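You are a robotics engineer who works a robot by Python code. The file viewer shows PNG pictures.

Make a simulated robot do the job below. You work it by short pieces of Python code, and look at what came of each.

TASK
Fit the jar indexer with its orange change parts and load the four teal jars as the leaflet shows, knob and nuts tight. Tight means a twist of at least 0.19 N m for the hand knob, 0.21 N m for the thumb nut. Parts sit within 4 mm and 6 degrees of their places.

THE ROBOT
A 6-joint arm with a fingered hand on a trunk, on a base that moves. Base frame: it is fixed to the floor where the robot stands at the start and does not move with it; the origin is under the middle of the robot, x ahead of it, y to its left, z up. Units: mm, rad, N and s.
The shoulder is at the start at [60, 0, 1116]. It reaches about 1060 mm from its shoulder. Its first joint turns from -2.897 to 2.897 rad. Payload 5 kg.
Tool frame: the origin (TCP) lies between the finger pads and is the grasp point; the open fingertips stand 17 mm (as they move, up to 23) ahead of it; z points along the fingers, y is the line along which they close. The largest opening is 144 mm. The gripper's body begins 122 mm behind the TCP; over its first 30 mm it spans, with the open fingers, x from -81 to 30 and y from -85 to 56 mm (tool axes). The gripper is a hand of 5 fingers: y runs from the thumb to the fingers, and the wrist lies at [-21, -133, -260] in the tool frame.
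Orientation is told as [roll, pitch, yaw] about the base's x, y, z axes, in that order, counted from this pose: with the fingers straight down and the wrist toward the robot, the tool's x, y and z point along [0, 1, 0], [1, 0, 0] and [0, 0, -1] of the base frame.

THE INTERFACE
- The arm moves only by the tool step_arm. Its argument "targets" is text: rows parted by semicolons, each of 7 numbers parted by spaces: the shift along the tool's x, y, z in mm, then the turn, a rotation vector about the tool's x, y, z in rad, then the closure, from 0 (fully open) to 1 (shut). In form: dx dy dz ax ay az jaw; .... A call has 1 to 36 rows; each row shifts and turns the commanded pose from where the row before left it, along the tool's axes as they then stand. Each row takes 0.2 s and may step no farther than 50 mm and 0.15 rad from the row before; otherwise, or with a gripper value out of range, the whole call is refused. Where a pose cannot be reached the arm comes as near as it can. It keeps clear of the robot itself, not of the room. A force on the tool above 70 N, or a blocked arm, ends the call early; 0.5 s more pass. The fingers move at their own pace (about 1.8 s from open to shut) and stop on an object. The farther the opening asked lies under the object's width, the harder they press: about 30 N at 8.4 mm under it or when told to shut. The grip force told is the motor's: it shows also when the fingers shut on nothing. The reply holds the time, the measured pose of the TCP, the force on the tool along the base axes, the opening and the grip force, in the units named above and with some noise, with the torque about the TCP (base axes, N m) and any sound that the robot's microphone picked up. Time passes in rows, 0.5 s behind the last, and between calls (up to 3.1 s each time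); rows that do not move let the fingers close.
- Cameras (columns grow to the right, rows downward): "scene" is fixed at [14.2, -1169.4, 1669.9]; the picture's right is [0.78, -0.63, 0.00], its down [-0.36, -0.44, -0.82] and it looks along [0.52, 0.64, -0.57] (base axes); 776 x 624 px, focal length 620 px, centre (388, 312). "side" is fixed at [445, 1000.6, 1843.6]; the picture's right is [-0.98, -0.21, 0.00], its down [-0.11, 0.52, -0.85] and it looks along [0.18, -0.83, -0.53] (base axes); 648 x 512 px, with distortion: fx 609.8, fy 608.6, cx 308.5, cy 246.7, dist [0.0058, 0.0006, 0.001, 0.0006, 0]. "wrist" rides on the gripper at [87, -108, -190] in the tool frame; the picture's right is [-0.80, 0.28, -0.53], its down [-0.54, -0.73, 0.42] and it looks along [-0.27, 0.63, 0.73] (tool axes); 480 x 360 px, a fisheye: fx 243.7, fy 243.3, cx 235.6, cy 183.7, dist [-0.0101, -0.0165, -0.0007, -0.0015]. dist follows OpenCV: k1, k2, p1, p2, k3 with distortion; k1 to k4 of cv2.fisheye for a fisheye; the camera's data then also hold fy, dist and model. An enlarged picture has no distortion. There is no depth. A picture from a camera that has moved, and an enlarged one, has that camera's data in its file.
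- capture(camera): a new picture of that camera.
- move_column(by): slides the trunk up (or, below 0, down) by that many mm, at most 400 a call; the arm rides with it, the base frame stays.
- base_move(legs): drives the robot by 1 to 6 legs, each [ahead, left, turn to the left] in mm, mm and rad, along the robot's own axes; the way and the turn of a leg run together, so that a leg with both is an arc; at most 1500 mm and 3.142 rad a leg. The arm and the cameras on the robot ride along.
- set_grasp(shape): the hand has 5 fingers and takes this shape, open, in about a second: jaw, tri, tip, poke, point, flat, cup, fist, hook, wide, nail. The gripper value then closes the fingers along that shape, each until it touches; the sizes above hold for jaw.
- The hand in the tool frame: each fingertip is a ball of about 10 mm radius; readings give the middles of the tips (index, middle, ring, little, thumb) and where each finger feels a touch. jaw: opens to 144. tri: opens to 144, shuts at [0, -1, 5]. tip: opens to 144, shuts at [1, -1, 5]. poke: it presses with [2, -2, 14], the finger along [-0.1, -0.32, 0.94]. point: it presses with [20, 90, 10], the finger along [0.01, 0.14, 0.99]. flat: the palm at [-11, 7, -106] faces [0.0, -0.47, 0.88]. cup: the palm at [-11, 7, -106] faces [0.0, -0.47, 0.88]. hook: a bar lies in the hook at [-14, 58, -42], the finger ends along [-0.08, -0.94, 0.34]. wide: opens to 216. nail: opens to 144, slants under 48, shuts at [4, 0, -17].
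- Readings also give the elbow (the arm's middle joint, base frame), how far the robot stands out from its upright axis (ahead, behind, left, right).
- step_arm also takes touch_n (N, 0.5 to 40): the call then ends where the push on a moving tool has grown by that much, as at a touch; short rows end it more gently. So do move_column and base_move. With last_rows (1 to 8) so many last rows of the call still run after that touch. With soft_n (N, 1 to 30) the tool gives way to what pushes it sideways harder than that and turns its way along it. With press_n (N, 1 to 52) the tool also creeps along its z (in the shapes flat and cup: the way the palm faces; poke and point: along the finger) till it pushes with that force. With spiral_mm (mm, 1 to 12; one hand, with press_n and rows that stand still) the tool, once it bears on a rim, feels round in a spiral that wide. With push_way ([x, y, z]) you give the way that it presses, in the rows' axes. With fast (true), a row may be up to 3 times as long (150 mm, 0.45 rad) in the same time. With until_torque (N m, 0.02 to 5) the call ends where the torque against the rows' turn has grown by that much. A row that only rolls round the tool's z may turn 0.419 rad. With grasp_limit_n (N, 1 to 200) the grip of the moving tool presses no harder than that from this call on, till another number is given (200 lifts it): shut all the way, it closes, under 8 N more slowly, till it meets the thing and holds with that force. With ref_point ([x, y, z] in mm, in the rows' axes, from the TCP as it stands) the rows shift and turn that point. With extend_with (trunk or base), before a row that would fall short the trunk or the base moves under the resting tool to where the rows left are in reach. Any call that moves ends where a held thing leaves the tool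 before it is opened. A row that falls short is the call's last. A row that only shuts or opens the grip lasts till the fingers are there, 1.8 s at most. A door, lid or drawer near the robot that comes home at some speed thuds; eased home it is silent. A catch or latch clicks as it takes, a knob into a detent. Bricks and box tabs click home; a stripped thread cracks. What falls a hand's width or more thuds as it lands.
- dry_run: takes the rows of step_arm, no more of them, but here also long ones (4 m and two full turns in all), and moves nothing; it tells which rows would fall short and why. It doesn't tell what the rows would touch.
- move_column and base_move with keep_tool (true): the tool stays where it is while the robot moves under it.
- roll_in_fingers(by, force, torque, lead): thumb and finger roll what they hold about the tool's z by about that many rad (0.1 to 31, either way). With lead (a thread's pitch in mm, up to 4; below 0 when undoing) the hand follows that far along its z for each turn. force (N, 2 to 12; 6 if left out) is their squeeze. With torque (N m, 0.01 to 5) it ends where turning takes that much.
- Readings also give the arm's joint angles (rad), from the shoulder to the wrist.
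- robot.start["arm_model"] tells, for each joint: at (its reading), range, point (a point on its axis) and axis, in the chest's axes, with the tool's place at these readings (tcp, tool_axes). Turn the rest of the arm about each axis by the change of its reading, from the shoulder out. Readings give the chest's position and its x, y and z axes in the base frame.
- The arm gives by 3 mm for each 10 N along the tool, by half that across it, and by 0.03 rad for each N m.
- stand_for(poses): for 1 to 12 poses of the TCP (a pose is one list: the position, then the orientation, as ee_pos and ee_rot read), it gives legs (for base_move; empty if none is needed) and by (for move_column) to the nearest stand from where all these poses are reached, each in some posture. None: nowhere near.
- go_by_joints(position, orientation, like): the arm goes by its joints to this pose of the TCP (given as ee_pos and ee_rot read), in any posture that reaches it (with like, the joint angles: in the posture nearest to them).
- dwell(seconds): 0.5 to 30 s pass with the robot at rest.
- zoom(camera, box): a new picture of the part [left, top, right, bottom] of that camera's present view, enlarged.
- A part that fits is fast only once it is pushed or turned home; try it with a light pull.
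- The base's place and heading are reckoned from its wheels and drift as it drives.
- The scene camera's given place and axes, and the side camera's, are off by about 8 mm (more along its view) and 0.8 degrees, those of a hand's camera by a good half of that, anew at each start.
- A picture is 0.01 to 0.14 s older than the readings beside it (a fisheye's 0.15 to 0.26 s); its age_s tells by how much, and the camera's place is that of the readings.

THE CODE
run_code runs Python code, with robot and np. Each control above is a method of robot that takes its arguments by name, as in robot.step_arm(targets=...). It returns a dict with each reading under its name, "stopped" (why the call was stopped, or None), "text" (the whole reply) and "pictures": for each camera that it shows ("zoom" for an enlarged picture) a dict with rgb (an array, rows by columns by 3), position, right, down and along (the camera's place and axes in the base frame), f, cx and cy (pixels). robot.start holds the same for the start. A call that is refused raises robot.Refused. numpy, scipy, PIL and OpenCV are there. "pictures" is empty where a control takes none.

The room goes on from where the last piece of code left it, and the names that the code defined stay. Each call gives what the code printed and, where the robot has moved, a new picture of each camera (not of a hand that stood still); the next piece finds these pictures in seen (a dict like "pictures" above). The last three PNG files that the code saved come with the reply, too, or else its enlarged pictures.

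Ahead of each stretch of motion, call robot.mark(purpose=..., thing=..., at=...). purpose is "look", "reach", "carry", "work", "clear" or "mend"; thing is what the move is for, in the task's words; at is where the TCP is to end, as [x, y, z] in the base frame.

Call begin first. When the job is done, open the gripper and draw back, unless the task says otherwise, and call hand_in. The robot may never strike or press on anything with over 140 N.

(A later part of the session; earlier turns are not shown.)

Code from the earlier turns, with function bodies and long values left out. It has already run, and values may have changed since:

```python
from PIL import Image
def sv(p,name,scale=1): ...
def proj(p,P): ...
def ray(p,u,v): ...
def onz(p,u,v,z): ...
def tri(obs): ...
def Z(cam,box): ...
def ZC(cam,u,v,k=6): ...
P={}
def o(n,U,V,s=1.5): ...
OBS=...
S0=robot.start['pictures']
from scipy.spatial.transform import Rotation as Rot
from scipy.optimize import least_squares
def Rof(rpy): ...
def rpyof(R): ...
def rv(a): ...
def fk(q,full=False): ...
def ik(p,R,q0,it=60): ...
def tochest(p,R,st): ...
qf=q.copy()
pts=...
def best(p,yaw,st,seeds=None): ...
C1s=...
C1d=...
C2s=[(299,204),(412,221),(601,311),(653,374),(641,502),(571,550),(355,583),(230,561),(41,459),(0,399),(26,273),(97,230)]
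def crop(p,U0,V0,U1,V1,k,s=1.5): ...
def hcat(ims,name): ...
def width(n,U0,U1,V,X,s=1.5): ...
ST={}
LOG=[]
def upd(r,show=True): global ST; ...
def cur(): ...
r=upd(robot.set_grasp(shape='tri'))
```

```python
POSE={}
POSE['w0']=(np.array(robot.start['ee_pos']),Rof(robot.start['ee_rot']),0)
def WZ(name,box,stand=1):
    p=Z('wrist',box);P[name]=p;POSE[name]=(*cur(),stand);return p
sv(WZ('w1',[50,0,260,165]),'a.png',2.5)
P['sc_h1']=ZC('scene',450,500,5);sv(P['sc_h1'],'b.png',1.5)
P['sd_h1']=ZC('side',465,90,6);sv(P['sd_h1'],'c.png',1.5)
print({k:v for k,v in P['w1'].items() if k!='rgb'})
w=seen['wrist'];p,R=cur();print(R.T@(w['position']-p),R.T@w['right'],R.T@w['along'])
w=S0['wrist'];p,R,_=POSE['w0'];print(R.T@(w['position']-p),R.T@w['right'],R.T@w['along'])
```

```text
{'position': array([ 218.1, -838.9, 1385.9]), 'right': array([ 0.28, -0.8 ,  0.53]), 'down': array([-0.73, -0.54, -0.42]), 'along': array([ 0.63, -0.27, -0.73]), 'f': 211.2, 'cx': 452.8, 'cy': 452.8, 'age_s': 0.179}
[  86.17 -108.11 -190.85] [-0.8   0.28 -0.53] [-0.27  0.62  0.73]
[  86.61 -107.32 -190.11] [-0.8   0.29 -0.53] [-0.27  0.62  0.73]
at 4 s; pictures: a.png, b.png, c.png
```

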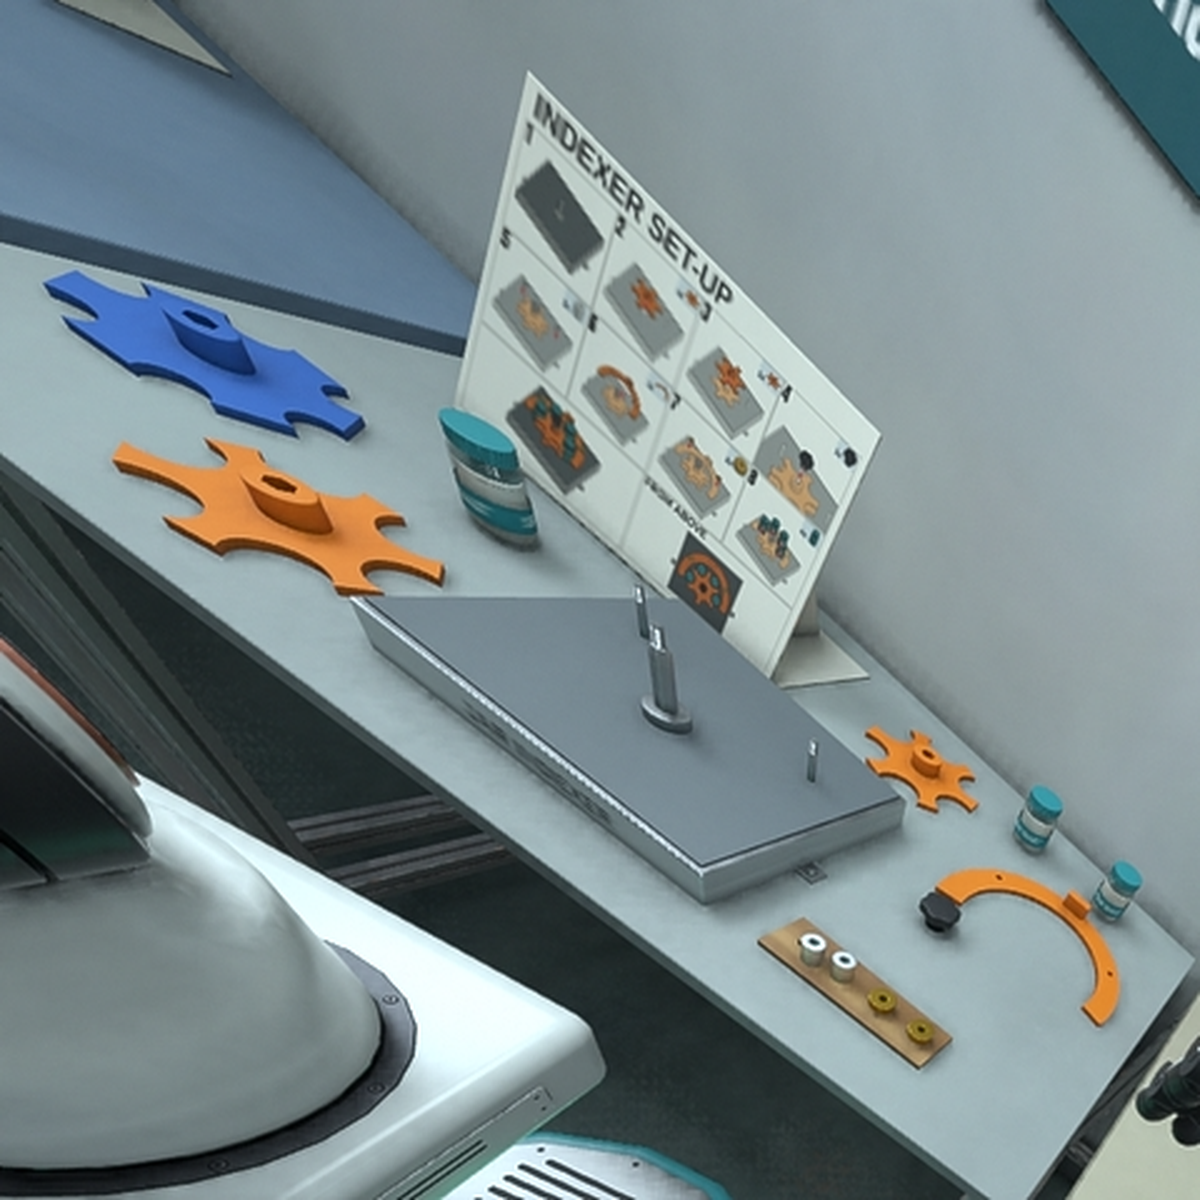

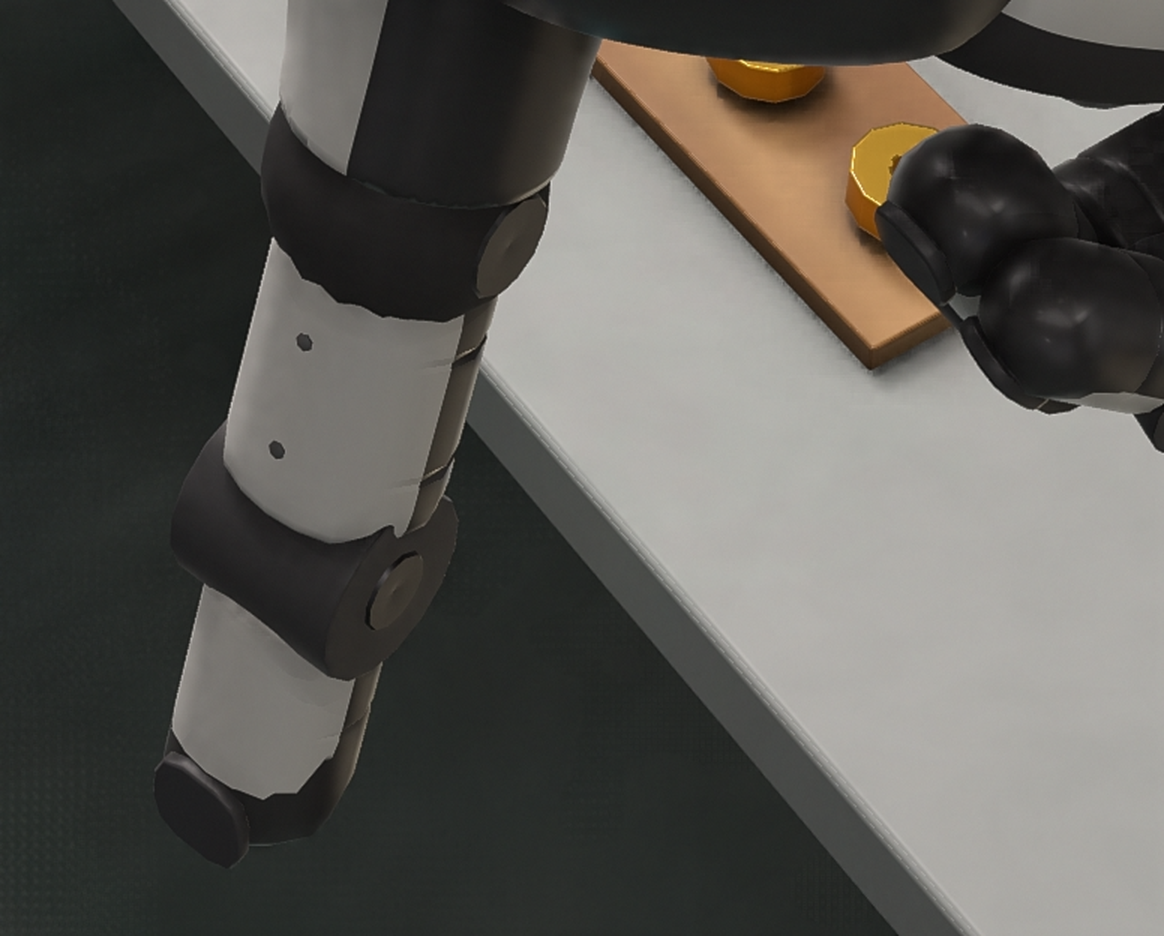

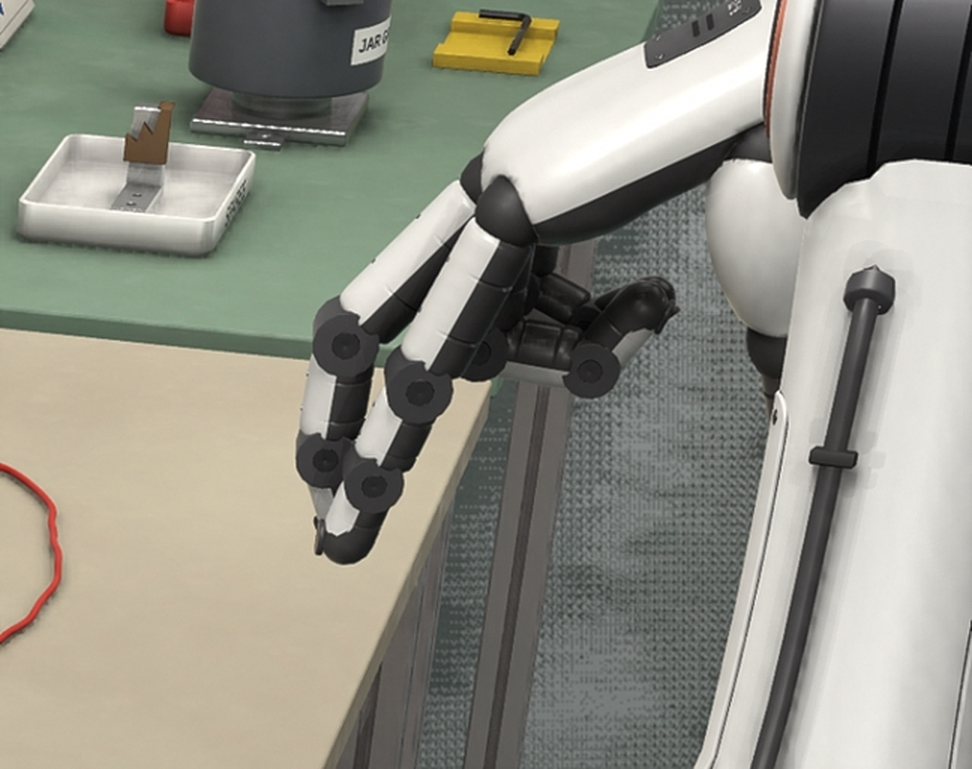

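```python
a=WZ('w1f',[170,280,250,350]);b=WZ('w1g',[220,130,300,200]);c=WZ('w1s',[80,30,250,170])
hcat([Image.fromarray(a['rgb']).resize((720,720),Image.BICUBIC),Image.fromarray(b['rgb']).resize((720,720),Image.BICUBIC)],'a.png')
sv(c,'b.png',2.5)
tp=np.array(ST['fingertips']);p,R=cur()
print(proj(a,p+tp[4]@R.T)*1.5,proj(b,p+tp[:2]@R.T)*1.5+[720,0])
print(proj(P['sc_h1'],p+tp@R.T)*1.5,proj(P['sd_h1'],p+tp@R.T)*1.5)
```

```text
[[322.91 305.19]] [[ 922.45  415.04]
 [1063.57  520.33]]
[[1164.79   80.54]
 [1312.99  196.65]
 [1046.25  213.79]
 [1145.98  278.62]
 [ 323.67  792.76]] [[319.72 544.18]
 [319.08 524.48]
 [618.42 294.17]
 [626.73 266.81]
 [801.01 565.76]]
at 4 s; pictures: a.png, b.png
```

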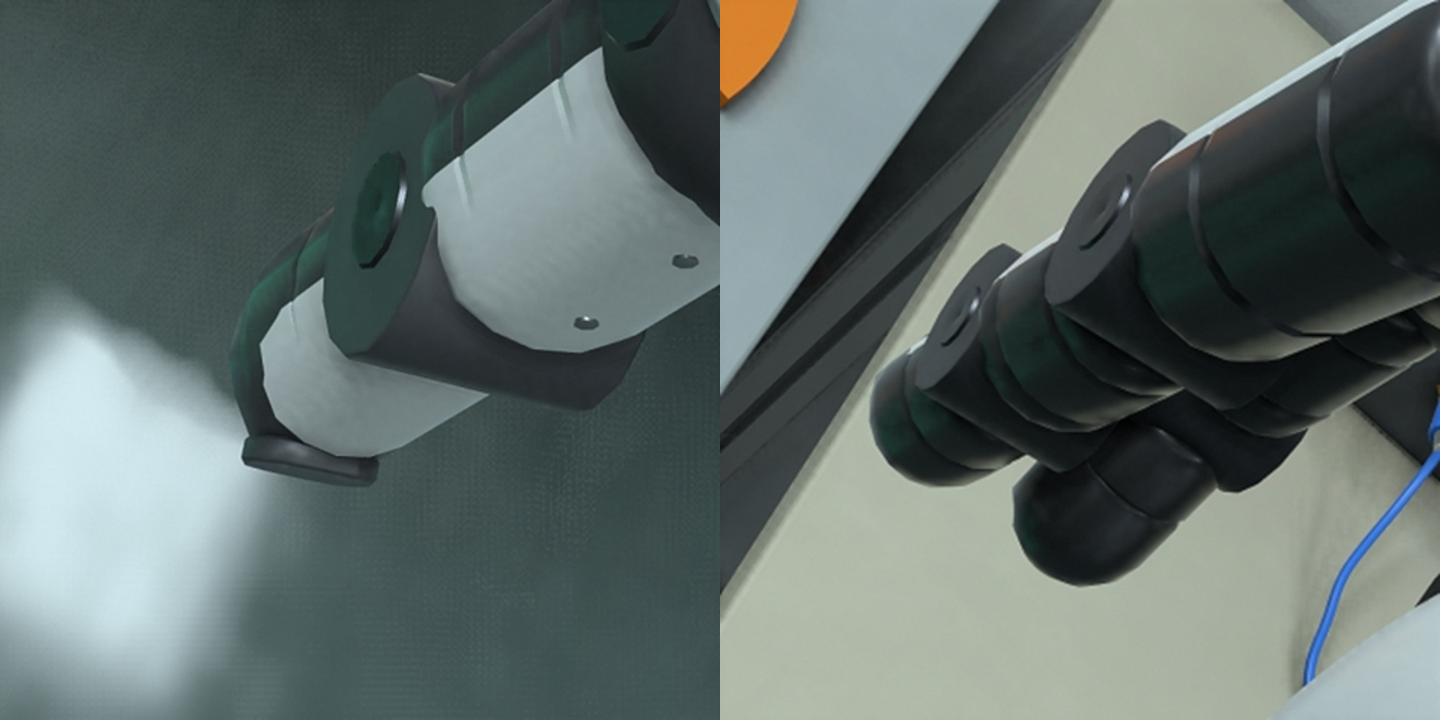

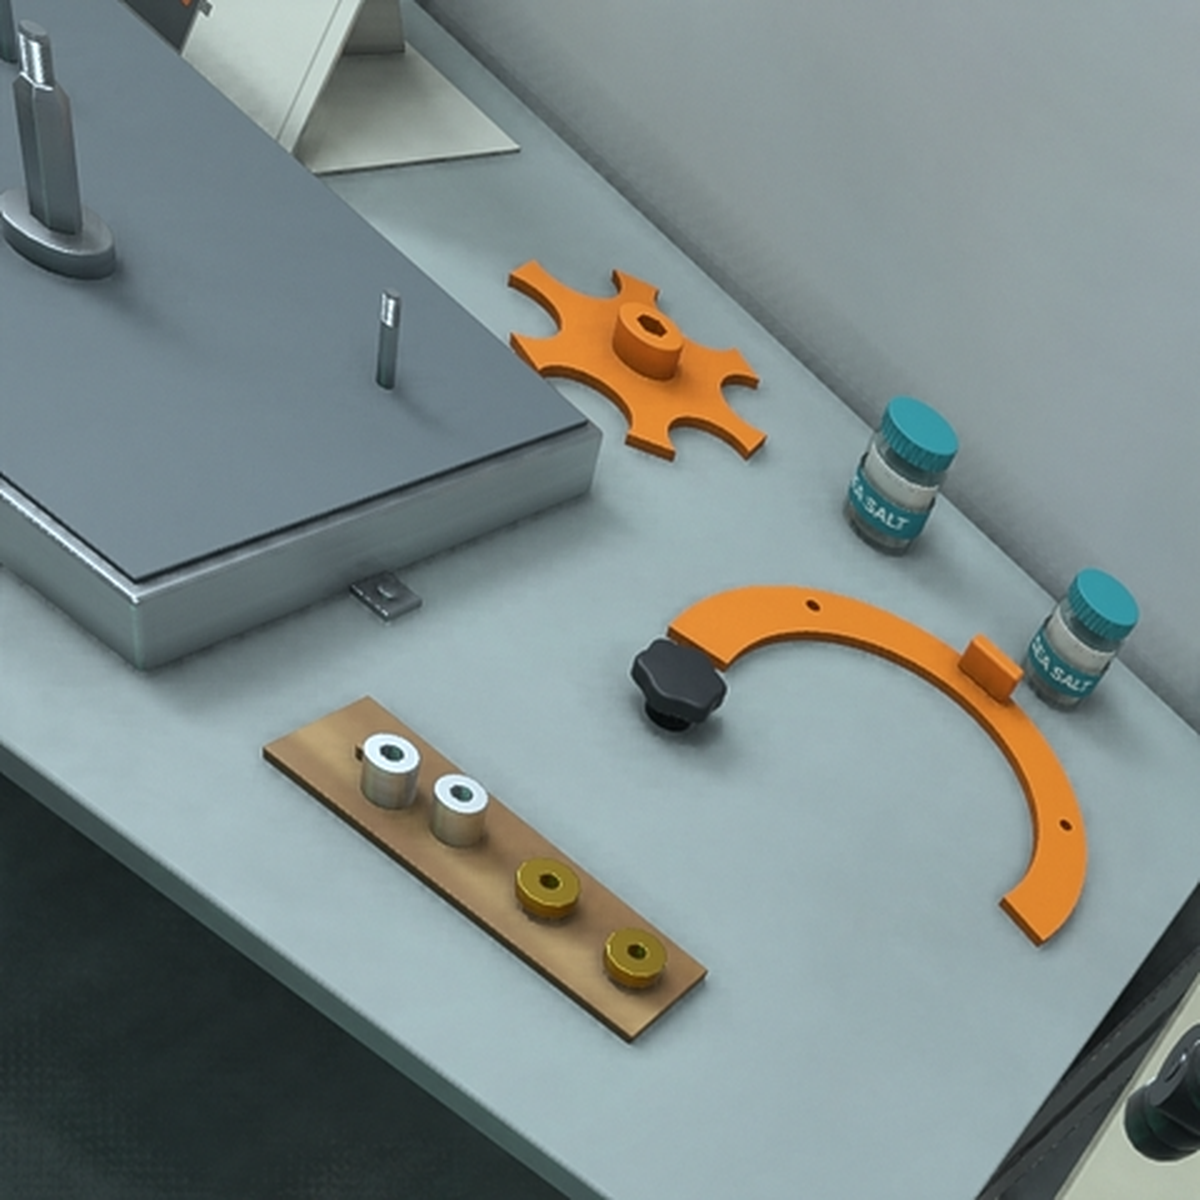

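```python
import time
OB=[]  # (point name, pic name, u, v, sigma_px)
def ob(pt,pic,U,V,s,sig=1.5): OB.append((pt,pic,U/s,V/s,sig/s))
rev={id(v):k for k,v in P.items()}
for k,v in OBS.items():
    for p,u,w in v: OB.append((k,rev[id(p)],u,w,1.0 if k[0]!='j' and k!='knob' else 2.0))
for i,(u,v) in enumerate(C1s): ob(f'w1c{i}','sc_w1',u,v,1.5)
for i,(u,v) in enumerate(C1d): ob(f'w1c{(i+4)%12}','sd_w1',u,v,1.5)
for i,(u,v) in enumerate(C2s):
    if i!=9: ob(f'w2c{i}','sc_w2',u,v,1.5)
for i,(u,v) in {4:(221,522),5:(302,528),6:(423,581),7:(447,620),8:(410,708),9:(351,742),3:(62,551)}.items(): ob(f'w2c{i}','sd_w2',u,v,1.5)
ob('jD','sd_j',266,275,1.5,3)
for k,(u,v) in dict(shaft=(783,709),studL=(702,633),studR=(875,799),w1=(399,568),w2=(901,753),jC=(527,458),jA=(1043,808),ghL=(994,915)).items(): ob(k,'w0',u,v,2.5,1.5)
for k,(u,v) in dict(shaft=(657,627),studL=(639,587),studR=(813,742),w1=(280,483),w2=(928,753),jC=(476,429),jA=(1044,799),jB=(1125,873),ghL=(999,877),ghR=(1109,974)).items(): ob(k,'w1',u,v,2.5,1.5)
for k,(u,v) in dict(shaft=(31,26),studR=(392,293),studRb=(385,384),w2=(652,325),jA=(922,424),jB=(1107,597),ghL=(812,605),ghR=(1066,825),knob=(679,672),sp1=(392,752),sp2=(461,793),n1=(549,881),n2=(637,952),tray1=(368,696),tray2=(707,971),tray3=(263,748)).items(): ob(k,'w1s',u,v,2.5,1.5)
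POSE['sc_h1']=POSE['sd_h1']=POSE['w1'];POSE['sd_h']=POSE['sc_h']=POSE['w0']
TOB=[] # (tool point, pic, u,v, sigma mm)
def tob(tp,pic,U,V,s,sig=0.8): TOB.append((np.array(tp,float),pic,U/s,V/s,sig))
tp0=np.array(robot.start['fingertips'])
tob(tp[4],'sc_h1',263,757,1.5);tob(tp[0],'sd_h1',350,537,1.5);tob(tp0[0],'sd_h',362,648,1.5);tob(tp0[4],'sd_h',749,670,1.5)
tob(tp[4],'w1f',322,368,1.5,0.6);tob(tp[0],'w1g',940-720,412,1.5,0.6);tob(tp[1],'w1g',1085-720,515,1.5,0.6)
def kind(p):
    if np.linalg.norm(p['position']-S0['scene']['position'])<1: return 0
    if np.linalg.norm(p['position']-S0['side']['position'])<1: return 1
    return 2
def camR(p):
    U,_,Vt=np.linalg.svd(np.array([p['right'],p['down'],p['along']]).T);return U@Vt
NST=3
def standT(x,k):
    if k==1: return np.eye(3),np.zeros(3)
    j=18+3*(0 if k==0 else k-1);c=np.array([750,-350,0.])
    R=rv(np.array([0,0,x[j+2]]));return R,np.array([x[j],x[j+1],0])+c-R@c
def fixp(p,x=None,stand=1):
    x=CAL if x is None else x
    k=kind(p);R=camR(p);d=x[6*k:6*k+6]
    pos=p['position']+R@d[:3];R=R@rv(d[3:])
    if k==2:
        Rs,ts=standT(x,stand);pos=Rs@pos+ts;R=Rs@R
    q=dict(p);q.update(position=pos,right=R[:,0],down=R[:,1],along=R[:,2]);return q
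NC=18+3*NST
CAL=np.zeros(NC);PTS={}
SAMEZ=[['w1','w2'],['studL','studR'],['sp1','sp2'],['n1','n2'],['ghL','ghR']+[f'w1c{i}' for i in range(12)]+[f'w2c{i}' for i in range(12)],['jA','jB','jC','jD'],['tray1','tray2','tray3']]
def BA(verbose=True):
    global CAL,PTS
    names=sorted({o_[0] for o_ in OB});ix={n:i for i,n in enumerate(names)}
    X0=[]
    for n in names:
        if n in PTS: X0.append(PTS[n]);continue
        ob_=[(fixp(P[pic],CAL,POSE.get(pic,(0,0,1))[2]),u,v) for pt,pic,u,v,s in OB if pt==n]
        X0.append(tri(ob_)[0] if len(ob_)>1 else onz(*ob_[0],900))
    X0=np.array(X0)
    pics=sorted({o_[1] for o_ in OB}|{t[1] for t in TOB})
    grp={pic:[(ix[o_[0]],o_[2],o_[3],o_[4]) for o_ in OB if o_[1]==pic] for pic in pics}
    grp={k:np.array(v) for k,v in grp.items() if v}
    sig=np.r_[[8,8,12,.012,.012,.012]*2,[4,4,5,.007,.007,.007],[6,6,.008]*NST]
    def res(x,lab=None):
        X=x[NC:].reshape(-1,3);out=[x[:NC]/sig]
        cp={pic:fixp(P[pic],x,POSE.get(pic,(0,0,1))[2]) for pic in pics}
        for pic,g in grp.items():
            e=(proj(cp[pic],X[g[:,0].astype(int)])-g[:,1:3])/g[:,3:4];out.append(e.ravel())
            if lab is not None: lab+=[(names[int(i)],pic,ee) for i,ee in zip(g[:,0],e)]
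        for t,pic,u,v,s in TOB:
            p,R,k=POSE[pic];Rs,ts=standT(x,k);W=Rs@(p+R@t)+ts
            e=(proj(cp[pic],W)[0]-[u,v])*((W-cp[pic]['position'])@cp[pic]['along'])/cp[pic]['f'];out.append(e/s)
            if lab is not None: lab.append(('tip',pic,e))
        for g in SAMEZ:
            z=X[[ix[n] for n in g if n in ix],2]
            if len(z): out.append((z-z.mean())/0.15)
        out.append((X[ix['studR']]-X[ix['studRb']])[:2]/0.1)
        out.append((X-X0).ravel()/1000)
        return np.concatenate(out)
    s=least_squares(res,np.r_[CAL,X0.ravel()],x_scale=np.r_[sig/5,np.ones(X0.size)],loss='soft_l1',f_scale=2,max_nfev=25)
    CAL=s.x[:NC];PTS={n:s.x[NC:].reshape(-1,3)[i] for n,i in ix.items()}
    lab=[];res(s.x,lab)
    C=np.linalg.inv(s.jac.T@s.jac);sd=np.sqrt(np.diag(C))[NC:].reshape(-1,3)
    if verbose:
        print('cost',s.cost,len(s.fun));print((CAL[:18].reshape(3,6)*[1,1,1,57.3,57.3,57.3]),CAL[18:].reshape(-1,3)*[1,1,57.3])
        for l in lab:
            if l[0]=='tip' or np.abs(l[2]).max()>2: print(*l)
        for n in names:
            if 'c'!=n[2:3]: print(n,PTS[n],sd[ix[n]])
t=time.time();BA();print(time.time()-t)
```

```text
cost 713.3313554207443 446
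[[10.55  3.4  -1.51  0.06 -0.32  0.23]
 [ 0.92  4.14  6.58  0.25 -0.05  0.14]
 [ 1.2   0.65 -3.88  0.31 -0.76 -0.03]] [[-4.02 -9.45 -0.31]
 [-0.    0.   -0.  ]
 [ 0.   -0.   -0.  ]]
ghL sc_g [ 0.46 -3.01]
ghR sc_g [ 1.31 -4.14]
jB sc_g [0.48 2.68]
shaft sc_shaft [-2.71  1.73]
studL sc_shaft [-0.63  3.71]
jC sc_w1 [-0.6   7.25]
w1c6 sc_w1 [-0.58 -2.92]
w1c7 sc_w1 [-0.97 -2.89]
w1c8 sc_w1 [-0.07 -2.74]
w1c9 sc_w1 [ 0.48 -2.71]
jA sc_w2 [0.08 2.83]
w2c0 sc_w2 [-0.24 24.62]
w2c1 sc_w2 [-0.26 24.59]
w2c2 sc_w2 [-0.28 24.48]
w2c3 sc_w2 [ 0.71 -2.83]
w2c4 sc_w2 [ 0.35 -3.61]
w2c5 sc_w2 [ 0.42 -3.6 ]
w2c6 sc_w2 [-0.06 -3.07]
w2c7 sc_w2 [ 0.11 -3.48]
w2c8 sc_w2 [-0.1  -2.39]
w2c10 sc_w2 [-0.2  24.35]
w2c11 sc_w2 [-0.21 24.52]
jD sd_j [ -9.1  -35.76]
jC sd_j2 [-1.38  6.2 ]
shaft sd_shaft [-2.55 -2.4 ]
w1c7 sd_w1 [ 0.01 -2.06]
ghR sd_w2 [2.54 0.2 ]
jA sd_w2 [-3.84  7.07]
jB sd_w2 [-2.36  6.82]
w2c6 sd_w2 [ 1.   -2.63]
w2c9 sd_w2 [-0.09 31.72]
shaft w0 [ 0.93 -3.51]
studL w0 [ 1.1  -2.86]
studR w0 [ 2.38 -3.03]
w1 w0 [ 0.04 -4.16]
w2 w0 [2.72 1.4 ]
shaft w1 [-0.86 -2.42]
jC w1 [1.07 4.32]
jB w1 [0.53 2.3 ]
jA w1s [-2.46  5.12]
jB w1s [-3.08  4.75]
tip sc_h1 [0.46 0.95]
tip sd_h1 [-9.82  4.69]
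tip sd_h [-1.46  0.24]
tip sd_h [-0.34  0.63]
tip w1f [ 1.88 -8.91]
tip w1g [0.12 1.51]
tip w1g [-0.61  1.71]
ghL [ 906.82 -678.3   881.39] [3.17 2.3  2.36]
ghR [ 883.7  -885.82  881.45] [3.12 2.03 2.36]
jA [1039.02 -665.93  946.56] [4.02 2.8  2.41]
jB [1020.44 -825.24  945.94] [3.95 2.58 2.42]
jC [869.37 -61.04 948.28] [3.77 4.33 2.45]
jD [1186.73   92.13  943.96] [46.37 77.23  3.23]
knob [ 758.63 -664.35  901.74] [2.61 1.98 2.26]
n1 [ 596.86 -691.79  892.92] [1.9  1.51 2.07]
n2 [ 590.37 -741.49  892.89] [1.84 1.37 2.07]
shaft [ 730.21 -359.26 1002.07] [2.75 2.95 1.86]
sp1 [ 600.7  -610.59  903.69] [1.97 1.78 2.01]
sp2 [ 603.28 -642.15  903.69] [1.94 1.68 2.02]
studL [ 815.07 -265.64  962.98] [3.15 3.39 1.96]
studR [ 788.17 -474.1   962.97] [2.74 2.56 1.95]
studRb [ 788.17 -474.1   915.87] [2.74 2.56 2.12]
tray1 [ 642.03 -571.54  877.49] [2.17 1.99 2.13]
tray2 [ 616.11 -769.11  877.51] [1.91 1.37 2.13]
tray3 [ 583.37 -564.48  877.49] [2.   1.92 2.13]
w1 [698.76 -52.68 902.67] [3.26 4.09 2.29]
w2 [1007.32 -498.73  902.65] [3.62 2.96 2.3 ]
11.653650283813477
at 4 s; pictures: none, as the robot has not moved
```

```python
EXTRA=[]
def BA(verbose=True,it=6):
    global CAL,PTS
    names=sorted({o_[0] for o_ in OB});ix={n:i for i,n in enumerate(names)}
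    X0=[]
    for n in names:
        if n in PTS: X0.append(PTS[n]);continue
        ob_=[(fixp(P[pic],CAL,POSE.get(pic,(0,0,1))[2]),u,v) for pt,pic,u,v,s in OB if pt==n]
        X0.append(tri(ob_)[0] if len(ob_)>1 else onz(*ob_[0],880))
    X0=np.array(X0)
    pics=sorted({o_[1] for o_ in OB}|{t[1] for t in TOB})
    grp={pic:[(ix[o_[0]],o_[2],o_[3],o_[4]) for o_ in OB if o_[1]==pic] for pic in pics}
    grp={k:np.array(v) for k,v in grp.items() if v}
    sig=np.r_[[8,8,12,.012,.012,.012]*2,[4,4,5,.007,.007,.007],[6,6,.008]*NST]
    def res(x,lab=None):
        X=x[NC:].reshape(-1,3);out=[x[:NC]/sig]
        cp={pic:fixp(P[pic],x,POSE.get(pic,(0,0,1))[2]) for pic in pics}
        for pic,g in grp.items():
            e=(proj(cp[pic],X[g[:,0].astype(int)])-g[:,1:3])/g[:,3:4];out.append(e.ravel())
            if lab is not None: lab+=[(names[int(i)],pic,ee) for i,ee in zip(g[:,0],e)]
        for t,pic,u,v,s in TOB:
            p,R,k=POSE[pic];Rs,ts=standT(x,k);W=Rs@(p+R@t)+ts
            e=(proj(cp[pic],W)[0]-[u,v])*((W-cp[pic]['position'])@cp[pic]['along'])/cp[pic]['f'];out.append(e/s)
            if lab is not None: lab.append(('tip',pic,e))
        for g in SAMEZ:
            z=X[[ix[n] for n in g if n in ix],2]
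            if len(z): out.append((z-z.mean())/0.2)
        out.append((X[ix['studR']]-X[ix['studRb']])[:2]/0.1)
        for f in EXTRA: out.append(np.atleast_1d(f(lambda n:X[ix[n]],x)))
        out.append((X-X0).ravel()/1000)
        return np.concatenate(out)
    x=np.r_[CAL,X0.ravel()];h=np.r_[sig/1000,np.ones(X0.size)*0.01]
    for k in range(it):
        r=res(x)
        if k<3 or k%2==0: J=np.array([(res(x+h[i]*np.eye(1,len(x),i)[0])-r)/h[i] for i in range(len(x))]).T
        for m in range(4):
            rr=r if m==0 else r+J@d
            w=np.ones(len(r)) if k==0 else 1/np.sqrt(1+(rr/2.5)**2)
            d=-np.linalg.solve((J.T*w)@J,(J.T*w)@r)
        x=x+d
    CAL=x[:NC];PTS={n:x[NC:].reshape(-1,3)[i] for n,i in ix.items()}
    lab=[];r=res(x,lab)
    C=np.linalg.inv((J.T*w)@J);sd=np.sqrt(np.diag(C))[NC:].reshape(-1,3)
    if verbose:
        print('cost',r@r,len(r)-X0.size-len(x));print((CAL[:18].reshape(3,6)*[1,1,1,57.3,57.3,57.3]),CAL[18:].reshape(-1,3)*[1,1,57.3])
        for l in lab:
            if l[0]=='tip' or np.abs(l[2]).max()>2: print(*l)
        for n in names:
            if 'c'!=n[2:3]: print(n,PTS[n],sd[ix[n]])
t=time.time();BA();print(time.time()-t)
```

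```text
cost 84.93165424178288 155
[[ 3.3   0.08  3.23 -0.53  0.59  0.11]
 [-8.52 -9.26  7.22 -0.29 -0.01  0.02]
 [-0.05 -0.92  8.15 -0.12 -0.42  0.15]] [[ 4.07 -8.68 -0.22]
 [ 0.    0.   -0.  ]
 [ 0.    0.    0.  ]]
w2 w0 [1.   2.46]
shaft w1 [-0.92 -2.44]
tip sc_h1 [-1.34 -0.47]
tip sd_h1 [ 0.28 -0.29]
tip sd_h [-0.54 -0.33]
tip sd_h [0.44 0.54]
tip w1f [ 0.52 -1.32]
tip w1g [-0.01  0.25]
tip w1g [0.07 0.91]
ghL [ 919.36 -687.82  867.43] [2.15 1.86 1.49]
ghR [ 896.39 -895.81  867.38] [2.04 1.67 1.48]
jA [1047.36 -677.2   941.05] [2.6  2.18 1.43]
jB [1029.42 -835.5   941.05] [2.53 2.04 1.43]
jC [881.64 -73.79 941.1 ] [2.92 3.24 1.43]
jD [1169.57  125.98  941.07] [4.08 4.25 1.44]
knob [ 768.49 -672.45  890.71] [1.84 1.59 1.52]
n1 [ 605.34 -698.6   882.64] [1.26 1.16 1.28]
n2 [ 598.77 -748.07  882.58] [1.19 1.07 1.28]
shaft [ 739.87 -368.9   991.76] [2.02 2.16 1.16]
sp1 [ 609.22 -617.81  893.65] [1.36 1.34 1.26]
sp2 [ 611.77 -649.18  893.63] [1.32 1.27 1.26]
studL [ 826.15 -276.05  951.94] [2.38 2.55 1.28]
studR [ 798.46 -482.96  952.06] [1.97 1.95 1.26]
studRb [ 798.47 -482.98  904.6 ] [1.97 1.95 1.37]
tray1 [ 651.03 -579.47  866.96] [1.52 1.5  1.34]
tray2 [ 624.76 -776.05  866.96] [1.24 1.09 1.33]
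tray3 [ 592.03 -572.02  867.04] [1.4  1.43 1.33]
w1 [710.02 -64.91 889.8 ] [2.6  3.04 1.46]
w2 [1020.35 -508.96  889.83] [2.57 2.35 1.48]
2.0351784229278564
at 4 s; pictures: none, as the robot has not moved
```

```python
from scipy.interpolate import PchipInterpolator
def logv(R): return Rot.from_matrix(R).as_rotvec()
CT=[] # camera-in-tool samples
def addct(r):
    w=r['pictures'].get('wrist')
    if w is None: return
    p,R=np.array(r['ee_pos']),Rof(r['ee_rot']);CT.append((R.T@(w['position']-p),R.T@camR(w)))
addct(robot.start);addct({**ST,'pictures':seen})
def toolfromcam(w):
    t=np.mean([c[0] for c in CT],0);Rc=Rot.from_matrix([c[1] for c in CT]).mean().as_matrix()
    R=camR(w)@Rc.T;return w['position']-R@t,R
JAW=0.0
def jw(gap): return float(np.clip(1-gap/144,0,1))
def plan(wps,start=None,v=40,w=0.12,jaw0=None,ramp=3,n=None):
    """wps: list of (pos, rpy, jaw). smooth path through them"""
    p0,R0=start if start is not None else cur()
    j0=JAW if jaw0 is None else jaw0
    K=np.array([np.r_[p0,rpyof(R0),j0]]+[np.r_[p,r,j] for p,r,j in wps],float)
    d=np.maximum(np.maximum(np.linalg.norm(np.diff(K[:,:3],axis=0),axis=1)/v,np.linalg.norm(np.diff(K[:,3:6],axis=0),axis=1)/w),1e-3)
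    f=PchipInterpolator(np.r_[0,np.cumsum(d)],K)
    ss=np.linspace(0,d.sum(),400);D=f(ss)
    L=np.r_[0,np.cumsum(np.maximum(np.maximum(np.linalg.norm(np.diff(D[:,:3],axis=0),axis=1)/v,np.linalg.norm(np.diff(D[:,3:6],axis=0),axis=1)/w),1e-7))]
    if n is None:
        n=1
        while True:
            sp=np.minimum(np.minimum(np.arange(1,n+1),np.arange(n,0,-1))/ramp,1)
            if sp.sum()>=L[-1]: break
            n+=1
    sp=np.minimum(np.minimum(np.arange(1,n+1),np.arange(n,0,-1))/ramp,1)
    Q=f(np.interp(np.cumsum(sp)/sp.sum()*L[-1],L,ss))
    rows=[];p,R=p0,R0
    for k in Q:
        Rn=Rof(k[3:6]);rows.append(np.r_[R.T@(k[:3]-p),logv(R.T@Rn),np.clip(k[6],0,1)]);p,R=k[:3],Rn
    return np.array(rows),Q
def txt(rows): return '; '.join(' '.join(f'{x:.3f}' if i<3 else f'{x:.5f}' for i,x in enumerate(r)) for r in rows)
def check(Q,chest=None,head=0):
    q=np.array(ST['joint angles']);c=ST['chest position'] if chest is None else chest;out=[]
    for k in Q:
        pc,Rc=tochest(k[:3],Rof(k[3:6]),(c[0],c[1],head,c[2]));qn,e,s=ik(pc,Rc,q);out.append((e,s,np.abs(qn-q).max()));q=qn
    out=np.array(out);print('n',len(Q),'max err',out[:,0].max().round(1),'min sv',out[:,1].min().round(),'max dq',out[:,2].max().round(2),'q',q)
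def step(rows,show=True,**kw):
    global JAW
    r=robot.step_arm(targets=txt(rows),**kw);JAW=float(rows[-1][6]);upd(r,show)
    if not r['stopped']: addct(r)
    return r
def armang(pre):
    X=np.array([PTS[f'{pre}c{i}'] for i in range(12)]);c=X.mean(0);M=(X[::2]+X[1::2])/2-c
    return c,np.degrees(np.angle(np.exp(6j*np.arctan2(M[:,1],M[:,0])).mean()))/6,np.linalg.norm(X-c,axis=1).mean()
print(armang('w1'),armang('w2'))
d=PTS['studL']-PTS['studR'];YI=-np.arctan2(d[0],d[1]);print(np.degrees(YI),np.linalg.norm(d),np.linalg.norm(PTS['ghL']-PTS['ghR']))
w2=PTS['w2']
rows,Q=plan([([650,-790,1196],[0,0,-0.15],0.25),([w2[0],w2[1],1180],[0,0,-0.2],jw(64))],v=46)
check(Q);print(robot.dry_run(targets=txt(rows))['text'])
```

```text
(array([710.18, -64.83, 867.37]), np.float64(9.46463072093122), np.float64(83.61625395040565)) (array([1020.18, -509.41,  867.38]), np.float64(-26.326004626616538), np.float64(83.51129967694824))
-7.6221299630246016 208.75955408532553 209.25583776299268
n 20 max err 0.0 min sv 81.0 max dq 0.16 q [ 0.04  0.46  0.    1.15 -0.41  1.05 -0.07]
every row is in reach
fingertips at the last pose, as now bent (base frame): [[1103.0, -512.0, 1174.0], [1099.0, -537.0, 1173.0], [1005.0, -541.0, 1254.0], [1000.0, -556.0, 1260.0], [940.0, -491.0, 1176.0]]
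at 4 s; pictures: scene, wrist, side
```

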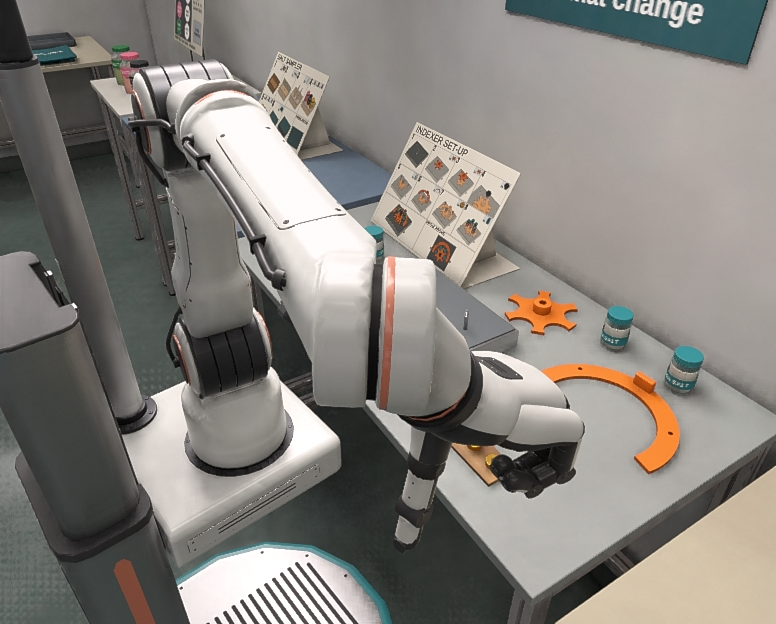

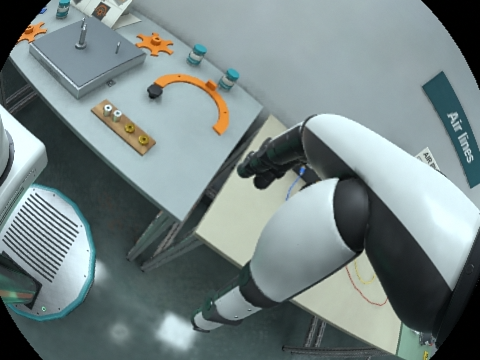

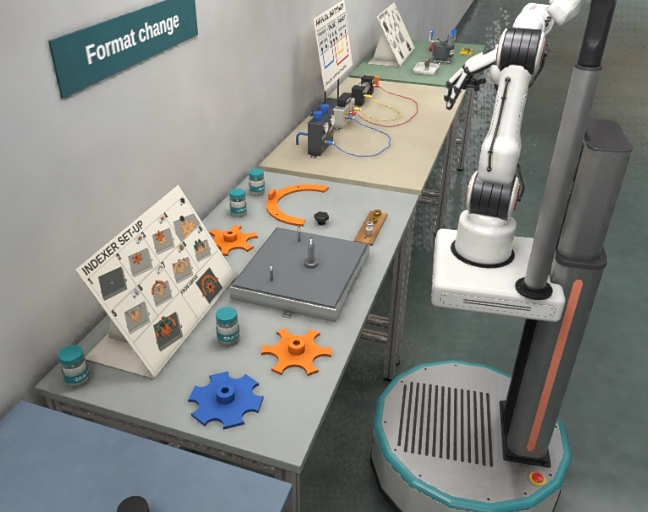

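```python
robot.mark(purpose='reach',thing='first orange star wheel',at=[1020,-509,888])
r=step(rows)
a=WZ('w2a',[90,40,330,280])
r=upd(robot.move_column(by=-210))
b=WZ('w2b',[130,90,330,290])
sv(a,'a.png',2.5);sv(b,'b.png',2.5)
print(toolfromcam(robot.capture(camera='wrist')['pictures']['wrist'])[0])
```

```text
time_s: 9.1
ee_pos: [1022.1, -507.8, 1180.3]
ee_rot: [-0.005, 0.005, -0.201]
ft_force: [0.7, -0.2, -0.3]
wrist_torque: [0.02, -0.01, -0.04]
finger_gap: 64.4
gripper_force: 0.1
shape: tri
fingertips: [[12.2, 41.7, 6.5], [-13.2, 42.1, 5.3], [-34.8, -9.7, -78.9], [-51.7, -11.3, -88.1], [-0.1, -42.5, 4.3]]
joint angles: [0.033, 0.459, 0.0, 1.145, -0.415, 1.059, -0.073]
joints allow a turn about the tool's z of: [1.047, -1.047]
chest position: [225.9, -481.5, 1115.8]
time_s: 12.3
ee_pos: [1021.4, -507.3, 970.6]
ee_rot: [-0.005, 0.005, -0.2]
ft_force: [-0.4, -0.1, 0.5]
wrist_torque: [0.04, 0.0, 0.03]
finger_gap: 64.4
gripper_force: 0.1
shape: tri
fingertips: [[12.2, 41.7, 6.5], [-13.2, 42.1, 5.3], [-34.8, -9.7, -78.9], [-51.7, -11.3, -88.1], [-0.1, -42.5, 4.3]]
joint angles: [0.033, 0.457, 0.0, 1.148, -0.415, 1.058, -0.073]
chest position: [225.4, -480.1, 906.4]
[1022.37 -508.03  969.9 ]
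at 12 s; pictures: scene, wrist, side, a.png, b.png
```

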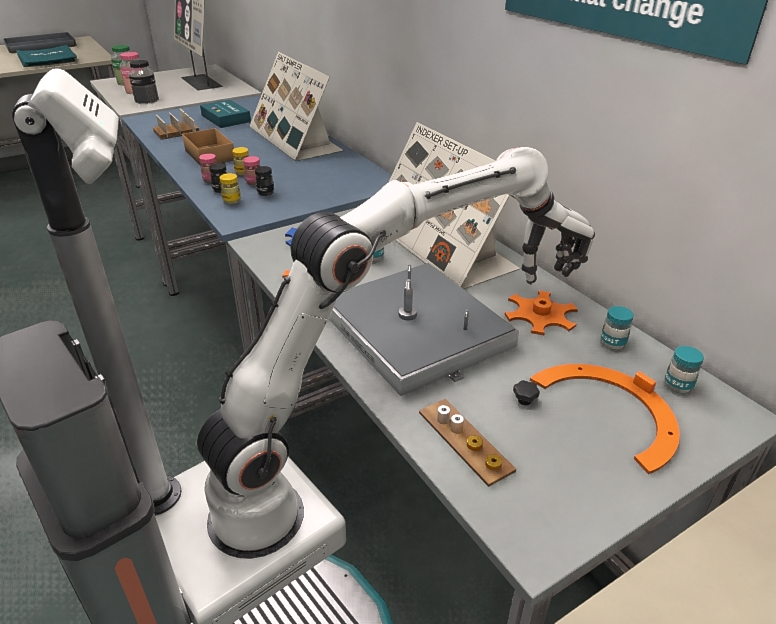

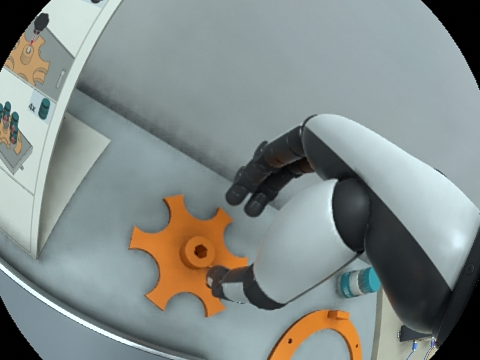

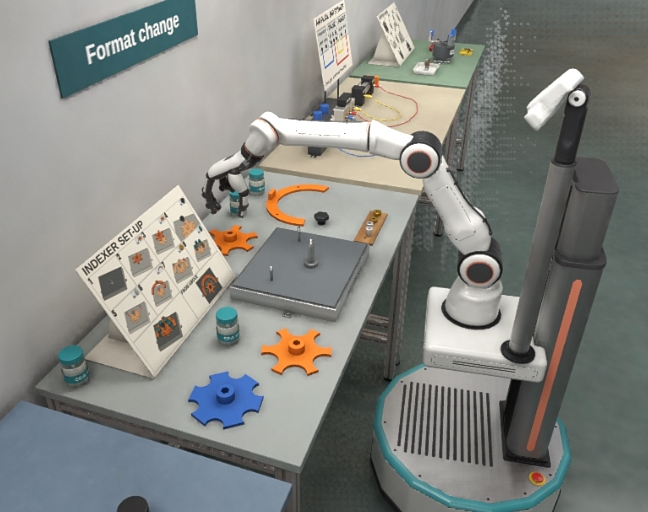

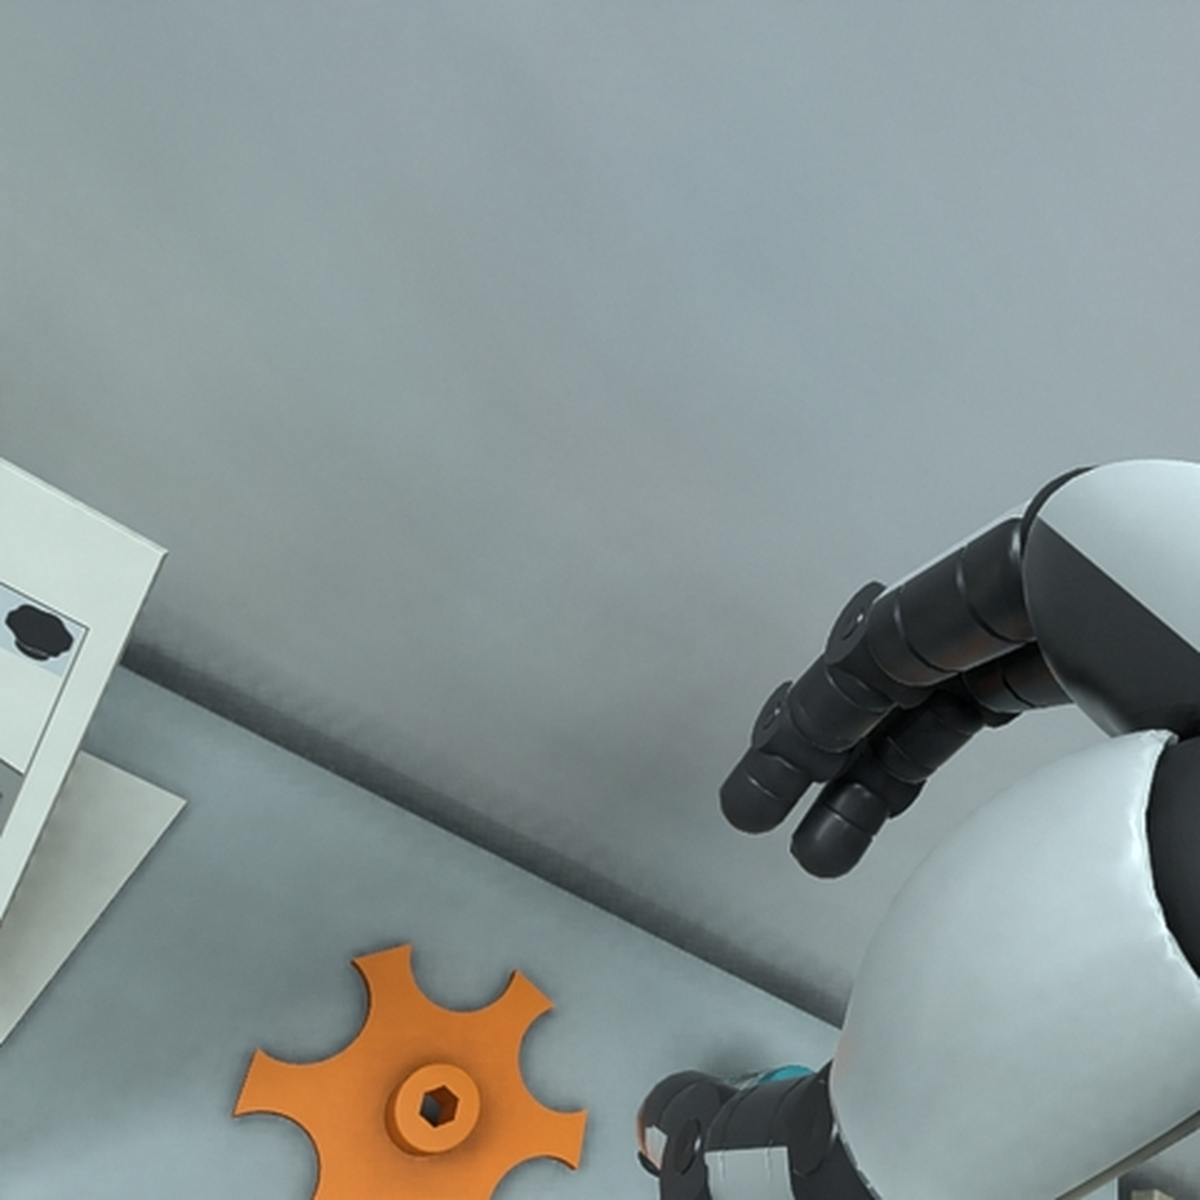

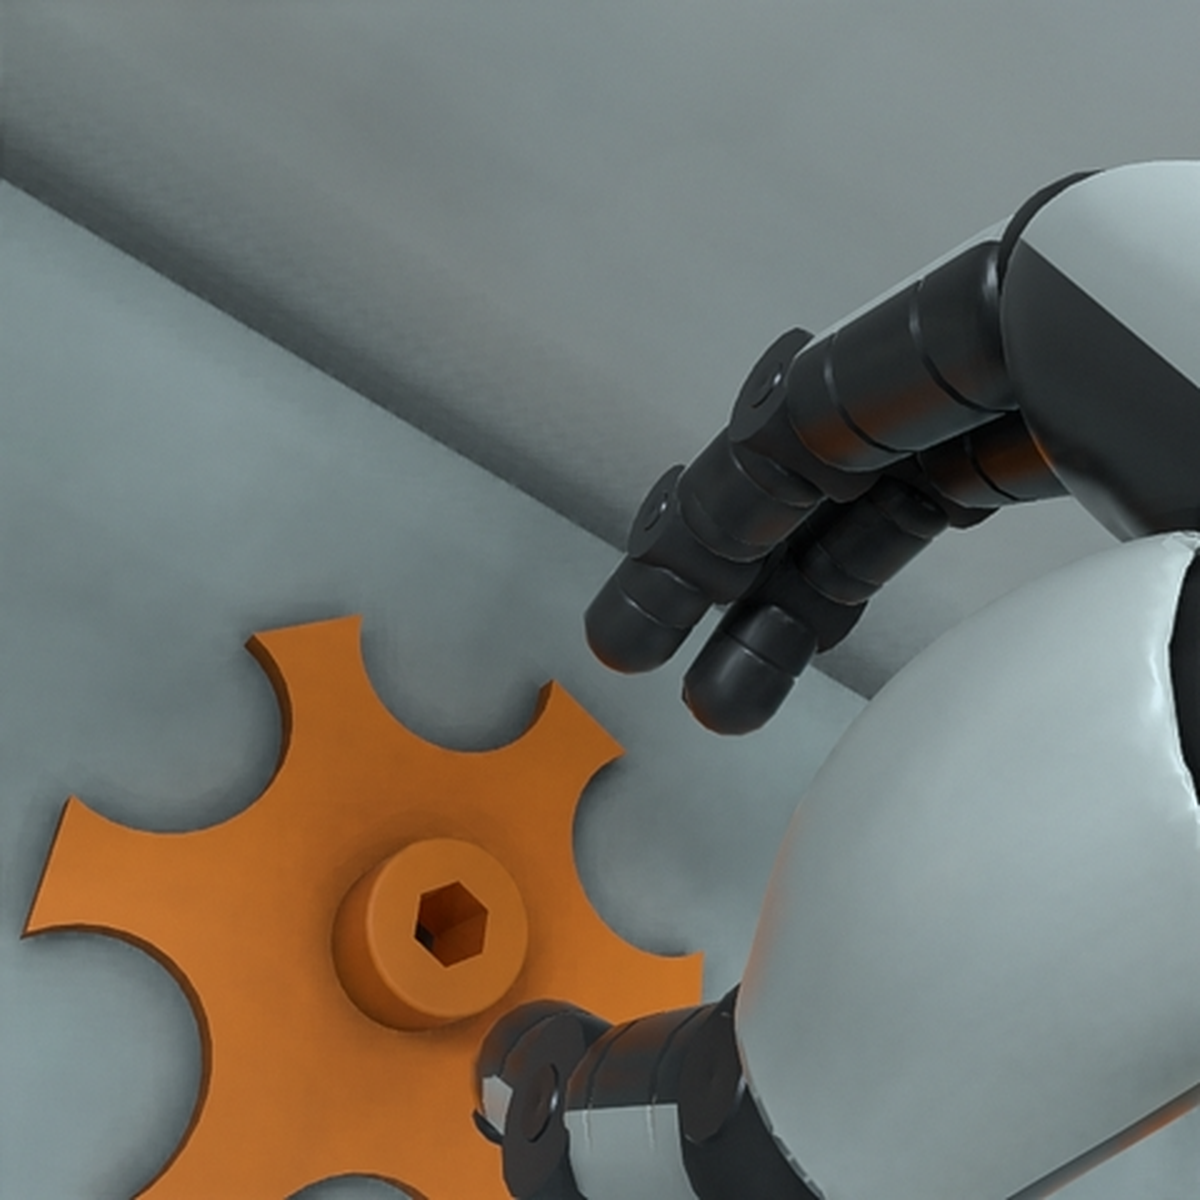

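```python
def FZ(name,cam,X,k=6):
    u,v=proj(fixp(S0[cam]),X)[0];p=ZC(cam,u,v,k);P[name]=p;POSE[name]=(*cur(),STAND);return p
STAND=1
from PIL import ImageDraw
def overlay(name,pts,s,out=None,rad=None,stand=None):
    p=fixp(P[name],None,POSE.get(name,(0,0,1))[2]);im=Image.fromarray(P[name]['rgb']);im=im.resize((int(im.width*s),int(im.height*s)),Image.BICUBIC);d=ImageDraw.Draw(im)
    pts=np.atleast_2d(pts)
    for X,(u,v) in zip(pts,proj(p,pts)*s):
        d.line([u-4,v,u+4,v],fill=(0,255,0));d.line([u,v-4,u,v+4],fill=(0,255,0))
        if rad:
            r_=rad*p['f']*s/((X-p['position'])@p['along']);d.ellipse([u-r_,v-r_,u+r_,v+r_],outline=(0,255,0))
    if out: im.save(out)
    return im
p,R=cur();tp=np.array(ST['fingertips']);TW=p+tp@R.T
FZ('sc_h2','scene',p+[0,0,-20]);FZ('sd_h2','side',p+[0,0,-20])
overlay('sc_h2',TW[[0,1,4]],1.5,'a.png',10);overlay('sd_h2',TW[[0,1,4]],1.5,'b.png',10)
names=['w2']+[f'w2c{i}' for i in range(12)]
for n in ['w2a','w2b']:
    print(n,{k:(proj(fixp(P[n]),PTS[k])[0]*2.5).round() for k in names})
print(proj(fixp(P['w2b']),TW)*2.5)
```

```text
w2a {'w2': array([ 432., 1117.]), 'w2c0': array([348., 969.]), 'w2c1': array([406., 953.]), 'w2c2': array([512., 978.]), 'w2c3': array([ 549., 1015.]), 'w2c4': array([ 581., 1119.]), 'w2c5': array([ 570., 1180.]), 'w2c6': array([ 497., 1285.]), 'w2c7': array([ 436., 1317.]), 'w2c8': array([ 305., 1306.]), 'w2c9': array([ 260., 1261.]), 'w2c10': array([ 225., 1128.]), 'w2c11': array([ 250., 1059.])}
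w2b {'w2': array([446., 939.]), 'w2c0': array([248., 648.]), 'w2c1': array([356., 626.]), 'w2c2': array([551., 690.]), 'w2c3': array([623., 764.]), 'w2c4': array([699., 966.]), 'w2c5': array([ 692., 1083.]), 'w2c6': array([ 579., 1298.]), 'w2c7': array([ 467., 1366.]), 'w2c8': array([ 200., 1345.]), 'w2c9': array([  99., 1246.]), 'w2c10': array([ 16., 953.]), 'w2c11': array([ 63., 811.])}
[[ 627.92  633.89]
 [ 733.31  696.63]
 [1144.26  876.77]
 [1294.7   933.39]
 [ 541.02 1084.98]]
at 12 s; pictures: a.png, b.png
```

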